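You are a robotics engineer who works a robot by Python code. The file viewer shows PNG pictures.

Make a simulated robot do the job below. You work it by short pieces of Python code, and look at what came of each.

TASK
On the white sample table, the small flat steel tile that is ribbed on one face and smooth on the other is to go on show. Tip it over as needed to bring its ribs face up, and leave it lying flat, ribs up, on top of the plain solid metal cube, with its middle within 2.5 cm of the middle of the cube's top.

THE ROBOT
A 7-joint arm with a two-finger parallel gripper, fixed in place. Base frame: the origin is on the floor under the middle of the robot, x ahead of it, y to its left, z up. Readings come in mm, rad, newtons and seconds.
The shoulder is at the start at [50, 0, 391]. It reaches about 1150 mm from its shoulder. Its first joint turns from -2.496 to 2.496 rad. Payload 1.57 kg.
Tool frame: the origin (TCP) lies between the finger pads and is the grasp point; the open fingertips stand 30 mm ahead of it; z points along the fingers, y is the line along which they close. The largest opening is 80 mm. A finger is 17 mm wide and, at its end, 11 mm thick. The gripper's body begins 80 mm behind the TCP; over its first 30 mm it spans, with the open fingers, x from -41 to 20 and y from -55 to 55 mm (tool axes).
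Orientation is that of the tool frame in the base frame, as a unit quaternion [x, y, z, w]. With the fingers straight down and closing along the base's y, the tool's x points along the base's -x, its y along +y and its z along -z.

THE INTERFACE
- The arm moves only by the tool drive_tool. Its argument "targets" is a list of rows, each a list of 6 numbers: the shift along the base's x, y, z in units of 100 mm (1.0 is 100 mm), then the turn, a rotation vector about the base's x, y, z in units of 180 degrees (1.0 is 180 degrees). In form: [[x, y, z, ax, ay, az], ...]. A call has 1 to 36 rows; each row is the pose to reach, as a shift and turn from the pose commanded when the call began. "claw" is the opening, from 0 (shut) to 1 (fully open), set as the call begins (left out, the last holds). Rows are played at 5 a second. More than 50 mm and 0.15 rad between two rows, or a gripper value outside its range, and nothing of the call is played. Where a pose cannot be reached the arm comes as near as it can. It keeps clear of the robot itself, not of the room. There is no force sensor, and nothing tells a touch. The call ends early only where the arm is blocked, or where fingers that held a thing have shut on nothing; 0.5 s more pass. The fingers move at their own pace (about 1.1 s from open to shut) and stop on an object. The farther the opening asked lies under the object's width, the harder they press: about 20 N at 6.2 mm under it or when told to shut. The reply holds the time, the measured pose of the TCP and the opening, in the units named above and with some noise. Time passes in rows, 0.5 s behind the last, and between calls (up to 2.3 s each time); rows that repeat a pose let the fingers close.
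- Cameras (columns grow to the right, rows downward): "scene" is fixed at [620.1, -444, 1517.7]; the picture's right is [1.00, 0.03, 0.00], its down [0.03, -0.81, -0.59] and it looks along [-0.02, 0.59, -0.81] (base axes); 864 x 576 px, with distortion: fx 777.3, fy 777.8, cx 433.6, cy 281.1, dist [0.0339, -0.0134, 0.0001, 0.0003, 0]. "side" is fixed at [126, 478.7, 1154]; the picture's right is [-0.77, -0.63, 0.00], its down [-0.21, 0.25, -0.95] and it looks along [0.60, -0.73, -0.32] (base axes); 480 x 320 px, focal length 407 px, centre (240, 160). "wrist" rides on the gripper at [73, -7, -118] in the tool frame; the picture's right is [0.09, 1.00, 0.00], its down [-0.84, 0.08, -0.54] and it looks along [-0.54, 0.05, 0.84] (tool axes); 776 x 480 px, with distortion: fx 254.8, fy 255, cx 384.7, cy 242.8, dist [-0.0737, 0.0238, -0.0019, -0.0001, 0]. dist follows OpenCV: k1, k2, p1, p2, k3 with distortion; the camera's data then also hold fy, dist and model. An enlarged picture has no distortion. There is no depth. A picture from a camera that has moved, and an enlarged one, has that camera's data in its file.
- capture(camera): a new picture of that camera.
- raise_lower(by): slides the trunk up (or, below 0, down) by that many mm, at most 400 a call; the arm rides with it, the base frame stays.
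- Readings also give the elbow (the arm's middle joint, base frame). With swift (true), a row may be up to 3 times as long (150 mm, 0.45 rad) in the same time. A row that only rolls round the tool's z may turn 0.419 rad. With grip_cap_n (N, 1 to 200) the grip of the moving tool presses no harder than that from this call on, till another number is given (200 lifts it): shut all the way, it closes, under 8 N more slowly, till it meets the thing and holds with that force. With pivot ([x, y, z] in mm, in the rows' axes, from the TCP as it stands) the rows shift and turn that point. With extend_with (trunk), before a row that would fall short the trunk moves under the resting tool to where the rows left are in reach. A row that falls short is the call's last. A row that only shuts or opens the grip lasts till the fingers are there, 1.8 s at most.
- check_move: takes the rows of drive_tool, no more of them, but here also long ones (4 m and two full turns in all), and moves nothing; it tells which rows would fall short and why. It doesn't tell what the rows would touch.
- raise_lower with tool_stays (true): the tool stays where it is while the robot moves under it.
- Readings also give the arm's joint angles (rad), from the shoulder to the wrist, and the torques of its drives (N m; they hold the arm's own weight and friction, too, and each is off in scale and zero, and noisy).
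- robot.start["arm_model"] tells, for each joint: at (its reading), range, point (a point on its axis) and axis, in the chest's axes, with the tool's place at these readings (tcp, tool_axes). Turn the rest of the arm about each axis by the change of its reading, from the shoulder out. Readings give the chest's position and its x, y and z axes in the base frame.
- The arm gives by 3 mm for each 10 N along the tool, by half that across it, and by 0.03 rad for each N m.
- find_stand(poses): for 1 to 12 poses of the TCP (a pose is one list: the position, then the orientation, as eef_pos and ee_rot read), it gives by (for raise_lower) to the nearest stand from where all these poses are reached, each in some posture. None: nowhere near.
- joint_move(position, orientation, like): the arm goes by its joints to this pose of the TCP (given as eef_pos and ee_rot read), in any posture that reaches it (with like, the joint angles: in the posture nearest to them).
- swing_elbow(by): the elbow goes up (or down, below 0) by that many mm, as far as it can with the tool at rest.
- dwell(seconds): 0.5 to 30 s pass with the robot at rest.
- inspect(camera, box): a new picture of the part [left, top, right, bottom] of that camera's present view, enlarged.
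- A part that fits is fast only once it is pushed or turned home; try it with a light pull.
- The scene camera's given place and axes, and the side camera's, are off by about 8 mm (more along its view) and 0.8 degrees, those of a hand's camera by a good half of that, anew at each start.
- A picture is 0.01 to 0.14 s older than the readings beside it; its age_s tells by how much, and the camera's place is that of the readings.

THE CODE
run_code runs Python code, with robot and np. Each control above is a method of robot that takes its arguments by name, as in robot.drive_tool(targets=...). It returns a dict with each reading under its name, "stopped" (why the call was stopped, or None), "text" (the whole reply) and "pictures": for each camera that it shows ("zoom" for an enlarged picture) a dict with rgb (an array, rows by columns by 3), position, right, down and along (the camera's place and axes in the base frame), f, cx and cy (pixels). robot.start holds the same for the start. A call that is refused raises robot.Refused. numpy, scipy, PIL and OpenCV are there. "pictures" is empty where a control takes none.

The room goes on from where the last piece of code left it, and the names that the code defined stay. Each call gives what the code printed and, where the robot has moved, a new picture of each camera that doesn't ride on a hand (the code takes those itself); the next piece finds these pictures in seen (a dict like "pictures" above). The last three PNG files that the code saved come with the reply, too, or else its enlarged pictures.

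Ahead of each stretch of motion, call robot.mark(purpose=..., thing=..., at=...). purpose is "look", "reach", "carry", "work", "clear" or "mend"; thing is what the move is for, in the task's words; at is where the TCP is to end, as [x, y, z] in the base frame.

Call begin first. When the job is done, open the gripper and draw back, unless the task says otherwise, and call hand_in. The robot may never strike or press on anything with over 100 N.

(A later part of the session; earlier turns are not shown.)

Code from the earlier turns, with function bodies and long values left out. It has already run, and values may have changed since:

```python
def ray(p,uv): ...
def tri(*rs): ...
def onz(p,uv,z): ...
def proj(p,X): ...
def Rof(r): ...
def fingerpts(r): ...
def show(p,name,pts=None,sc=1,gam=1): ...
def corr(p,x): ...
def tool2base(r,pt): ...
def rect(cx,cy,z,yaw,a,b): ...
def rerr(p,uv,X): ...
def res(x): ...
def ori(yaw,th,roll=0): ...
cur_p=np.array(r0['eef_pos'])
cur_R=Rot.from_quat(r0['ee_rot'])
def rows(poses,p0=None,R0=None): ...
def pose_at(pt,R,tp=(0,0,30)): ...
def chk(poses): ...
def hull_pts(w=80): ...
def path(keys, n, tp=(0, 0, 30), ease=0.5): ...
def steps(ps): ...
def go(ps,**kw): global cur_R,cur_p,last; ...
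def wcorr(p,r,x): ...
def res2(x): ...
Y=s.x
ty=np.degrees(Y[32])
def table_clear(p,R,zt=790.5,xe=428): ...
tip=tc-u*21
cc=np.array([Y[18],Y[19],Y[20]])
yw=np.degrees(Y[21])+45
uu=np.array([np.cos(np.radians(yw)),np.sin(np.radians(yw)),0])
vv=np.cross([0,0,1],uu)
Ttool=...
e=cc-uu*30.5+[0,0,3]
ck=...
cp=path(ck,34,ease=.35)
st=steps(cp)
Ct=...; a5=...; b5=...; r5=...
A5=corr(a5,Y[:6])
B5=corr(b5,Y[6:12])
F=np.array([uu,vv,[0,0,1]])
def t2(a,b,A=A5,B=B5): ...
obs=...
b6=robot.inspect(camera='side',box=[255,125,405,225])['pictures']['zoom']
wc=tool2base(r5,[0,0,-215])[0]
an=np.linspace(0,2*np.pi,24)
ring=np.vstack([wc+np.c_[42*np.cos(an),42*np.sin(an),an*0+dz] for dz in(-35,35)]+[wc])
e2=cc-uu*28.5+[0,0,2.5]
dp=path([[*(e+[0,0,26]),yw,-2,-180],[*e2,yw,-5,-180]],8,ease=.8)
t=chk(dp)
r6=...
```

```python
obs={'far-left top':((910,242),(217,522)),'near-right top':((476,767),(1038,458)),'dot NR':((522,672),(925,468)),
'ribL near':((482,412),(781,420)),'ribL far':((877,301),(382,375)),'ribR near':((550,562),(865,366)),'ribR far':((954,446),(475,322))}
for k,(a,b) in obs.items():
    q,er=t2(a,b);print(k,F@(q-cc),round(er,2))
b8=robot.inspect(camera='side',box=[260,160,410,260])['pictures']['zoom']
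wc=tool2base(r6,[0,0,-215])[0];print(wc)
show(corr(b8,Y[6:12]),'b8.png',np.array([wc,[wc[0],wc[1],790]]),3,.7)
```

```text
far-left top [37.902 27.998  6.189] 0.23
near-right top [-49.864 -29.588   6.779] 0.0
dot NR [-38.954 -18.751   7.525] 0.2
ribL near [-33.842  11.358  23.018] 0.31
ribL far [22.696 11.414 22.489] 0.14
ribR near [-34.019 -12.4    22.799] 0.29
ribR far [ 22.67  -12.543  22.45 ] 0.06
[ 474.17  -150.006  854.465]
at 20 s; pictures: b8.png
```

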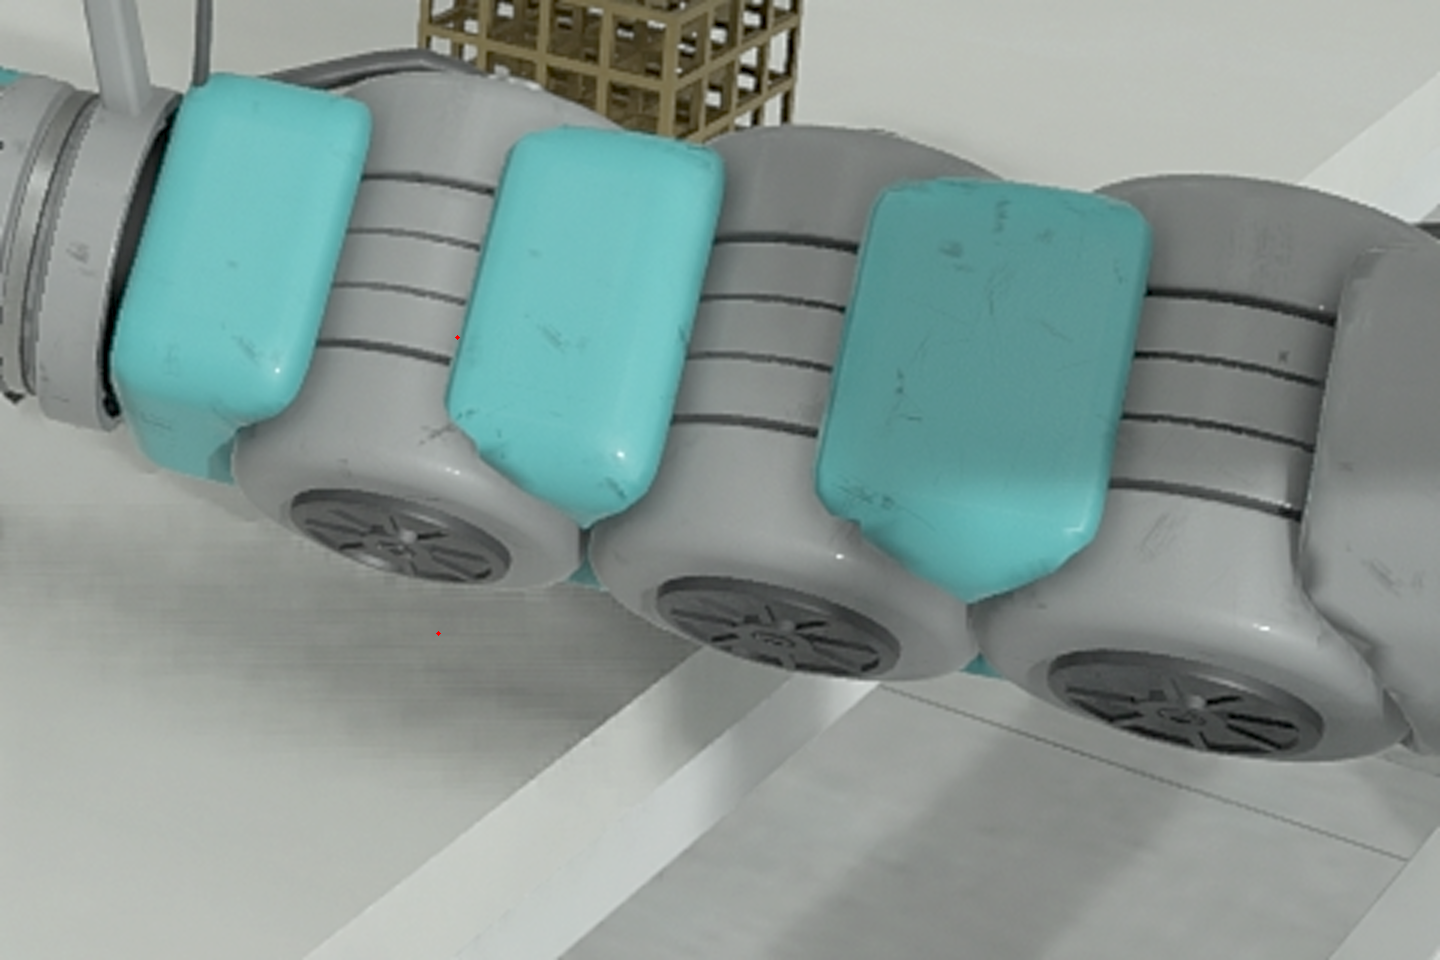

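```python
e3=e2+[0,0,-2]
sp=[pose_at(e3,ori(yw,-5,-180))]
rp=path([[*e3,yw,-5,-180],[*(e3-uu*32+[0,0,12]),yw,-1,-180],[*(e3-uu*105+[0,0,70]),yw,8,-180]],9,ease=.7)
t=chk(sp+rp);print(t)
if t.startswith('every'):
    robot.mark(purpose='carry',thing='small flat steel tile',at=sp[-1][0].round().tolist())
    go(sp)
    robot.mark(purpose='clear',thing='small flat steel tile',at=rp[-1][0].round().tolist())
    r7=go([(cur_p,cur_R)],claw=1)
    if r7['gripper_width']>74: r8=go(rp)
    a9=robot.inspect(camera='scene',box=[455,285,635,405])['pictures']['zoom']
    b9=robot.inspect(camera='side',box=[140,135,230,195])['pictures']['zoom']
    show(corr(a9,Y[:6]),'a9.png',Ct,1.5);show(corr(b9,Y[6:12]),'b9.png',Ct,3,.7)
```

```text
every row is in reach
clock: 20.3
eef_pos: [675.8, -76.6, 875.0]
ee_rot: [0.661, 0.116, 0.73, -0.13]
gripper_width: 59.7
joint angles: [0.017, -0.002, 0.489, 0.44, -1.803, -0.096, -2.323]
joint torques: [-0.24, -9.98, -2.68, 0.11, 0.5, 1.38, -0.27]
elbow: [203.5, -202.1, 871.7]
joints allow a turn about the tool's z of: [5.236, -1.396]
trunk travel left (down, up): [-111.0, 99.0]
chest position: [0.9, -0.2, 474.3]
chest axes: [[1.0, 0.0, -0.0008], [0.0, 1.0, 0.0001], [0.0008, -0.0001, 1.0]]
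err [ 0.828 -0.544  3.29 ] [ 0.007 -0.011  0.   ]
clock: 22.2
eef_pos: [675.0, -76.5, 872.1]
ee_rot: [0.664, 0.116, 0.727, -0.13]
gripper_width: 79.8
joint angles: [0.024, -0.002, 0.483, 0.442, -1.801, -0.096, -2.314]
joint torques: [0.25, -14.38, -5.71, -2.83, 0.56, -0.63, -0.05]
elbow: [196.8, -200.2, 870.3]
joints allow a turn about the tool's z of: [5.236, -1.396]
trunk travel left (down, up): [-111.0, 99.0]
chest position: [0.9, -0.2, 474.3]
chest axes: [[1.0, 0.0, -0.0009], [0.0, 1.0, 0.0001], [0.0009, -0.0001, 1.0]]
err [ 0.028 -0.444  0.39 ] [ 0.005 -0.002  0.   ]
clock: 24.4
eef_pos: [576.0, -110.4, 949.0]
ee_rot: [0.743, 0.13, 0.646, -0.114]
gripper_width: 79.8
joint angles: [0.576, -0.03, 0.084, 0.408, -1.934, -0.309, -1.429]
joint torques: [-0.47, -12.08, -0.85, -4.98, 2.46, 0.03, -0.14]
elbow: [119.9, -95.6, 985.2]
joints allow a turn about the tool's z of: [4.363, -1.92]
trunk travel left (down, up): [-111.0, 99.0]
chest position: [0.7, -0.1, 474.3]
chest axes: [[1.0, 0.0, -0.0004], [0.0, 1.0, -0.0003], [0.0004, 0.0003, 1.0]]
err [-0.506  1.601  0.5  ] [ 0.002  0.    -0.002]
at 24 s; pictures: scene, side, a9.png, b9.png
```

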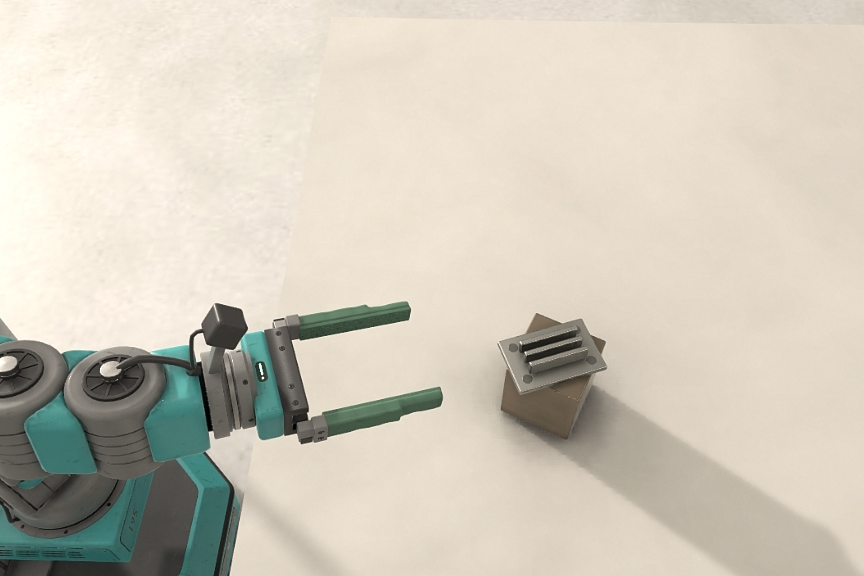

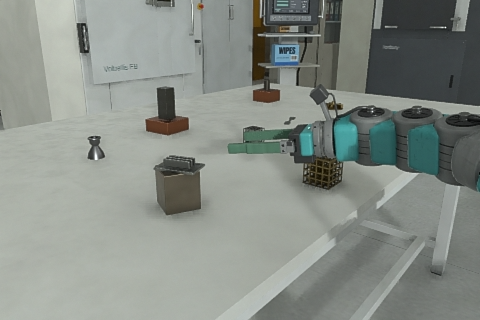

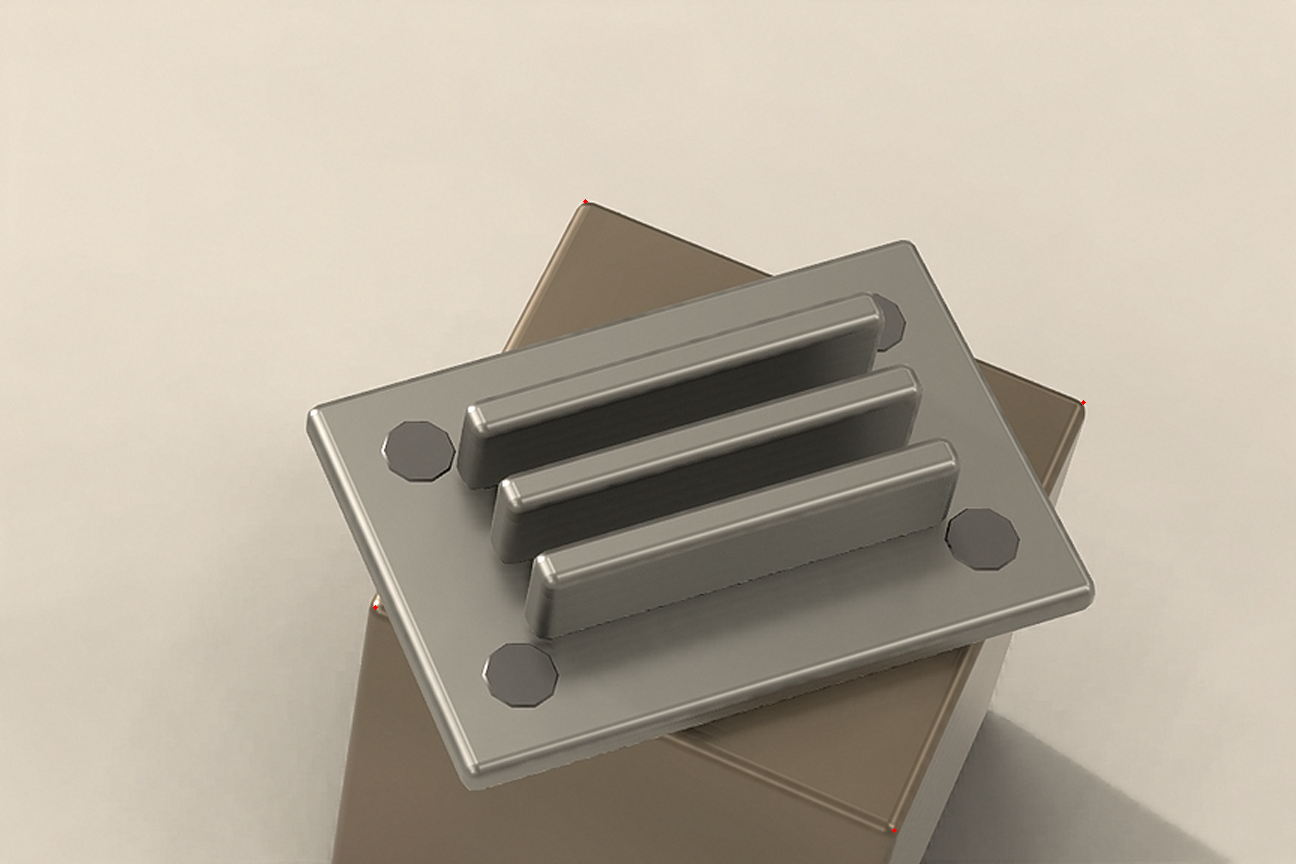

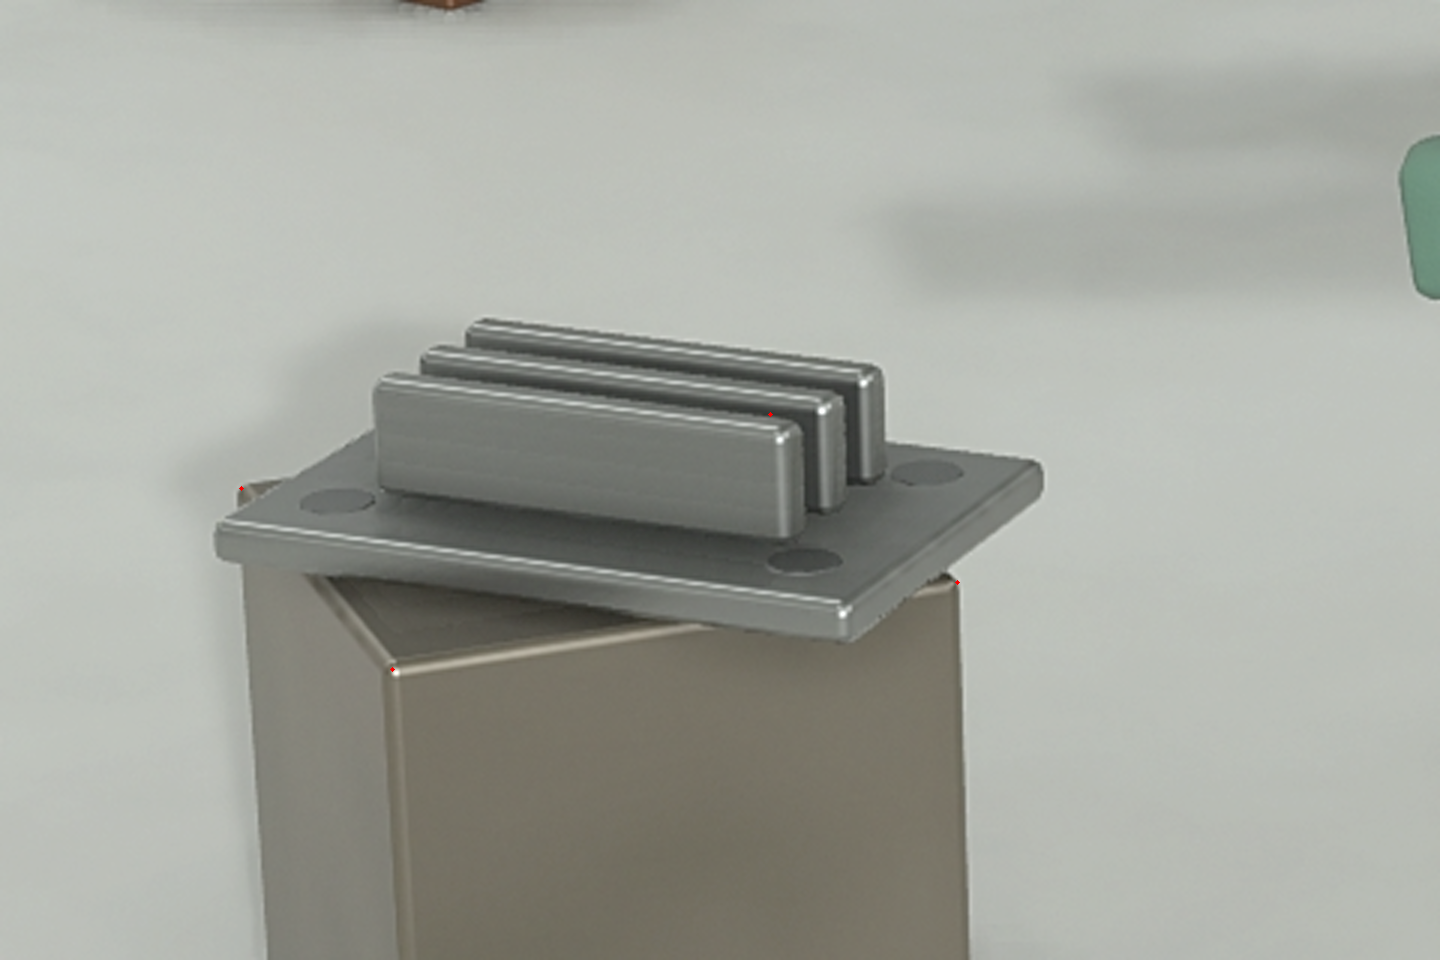

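```python
Q=np.array([t2(a,b)[0] for a,b in [((909,242),(218,524)),((474,771),(1040,463)),((312,412),(845,604))]])
print((Q-cc)@F.T);print('offset mm',np.linalg.norm(((Q[0]+Q[1])/2-cc)[:2]))
```

```text
[[ 37.778  28.104   6.006]
 [-50.101 -29.701   6.072]
 [-50.091  27.797   6.3  ]]
offset mm 6.213161154938783
at 24 s; pictures: none, as the robot has not moved
```

Request:
hand_in()

```text
Handed in.
```

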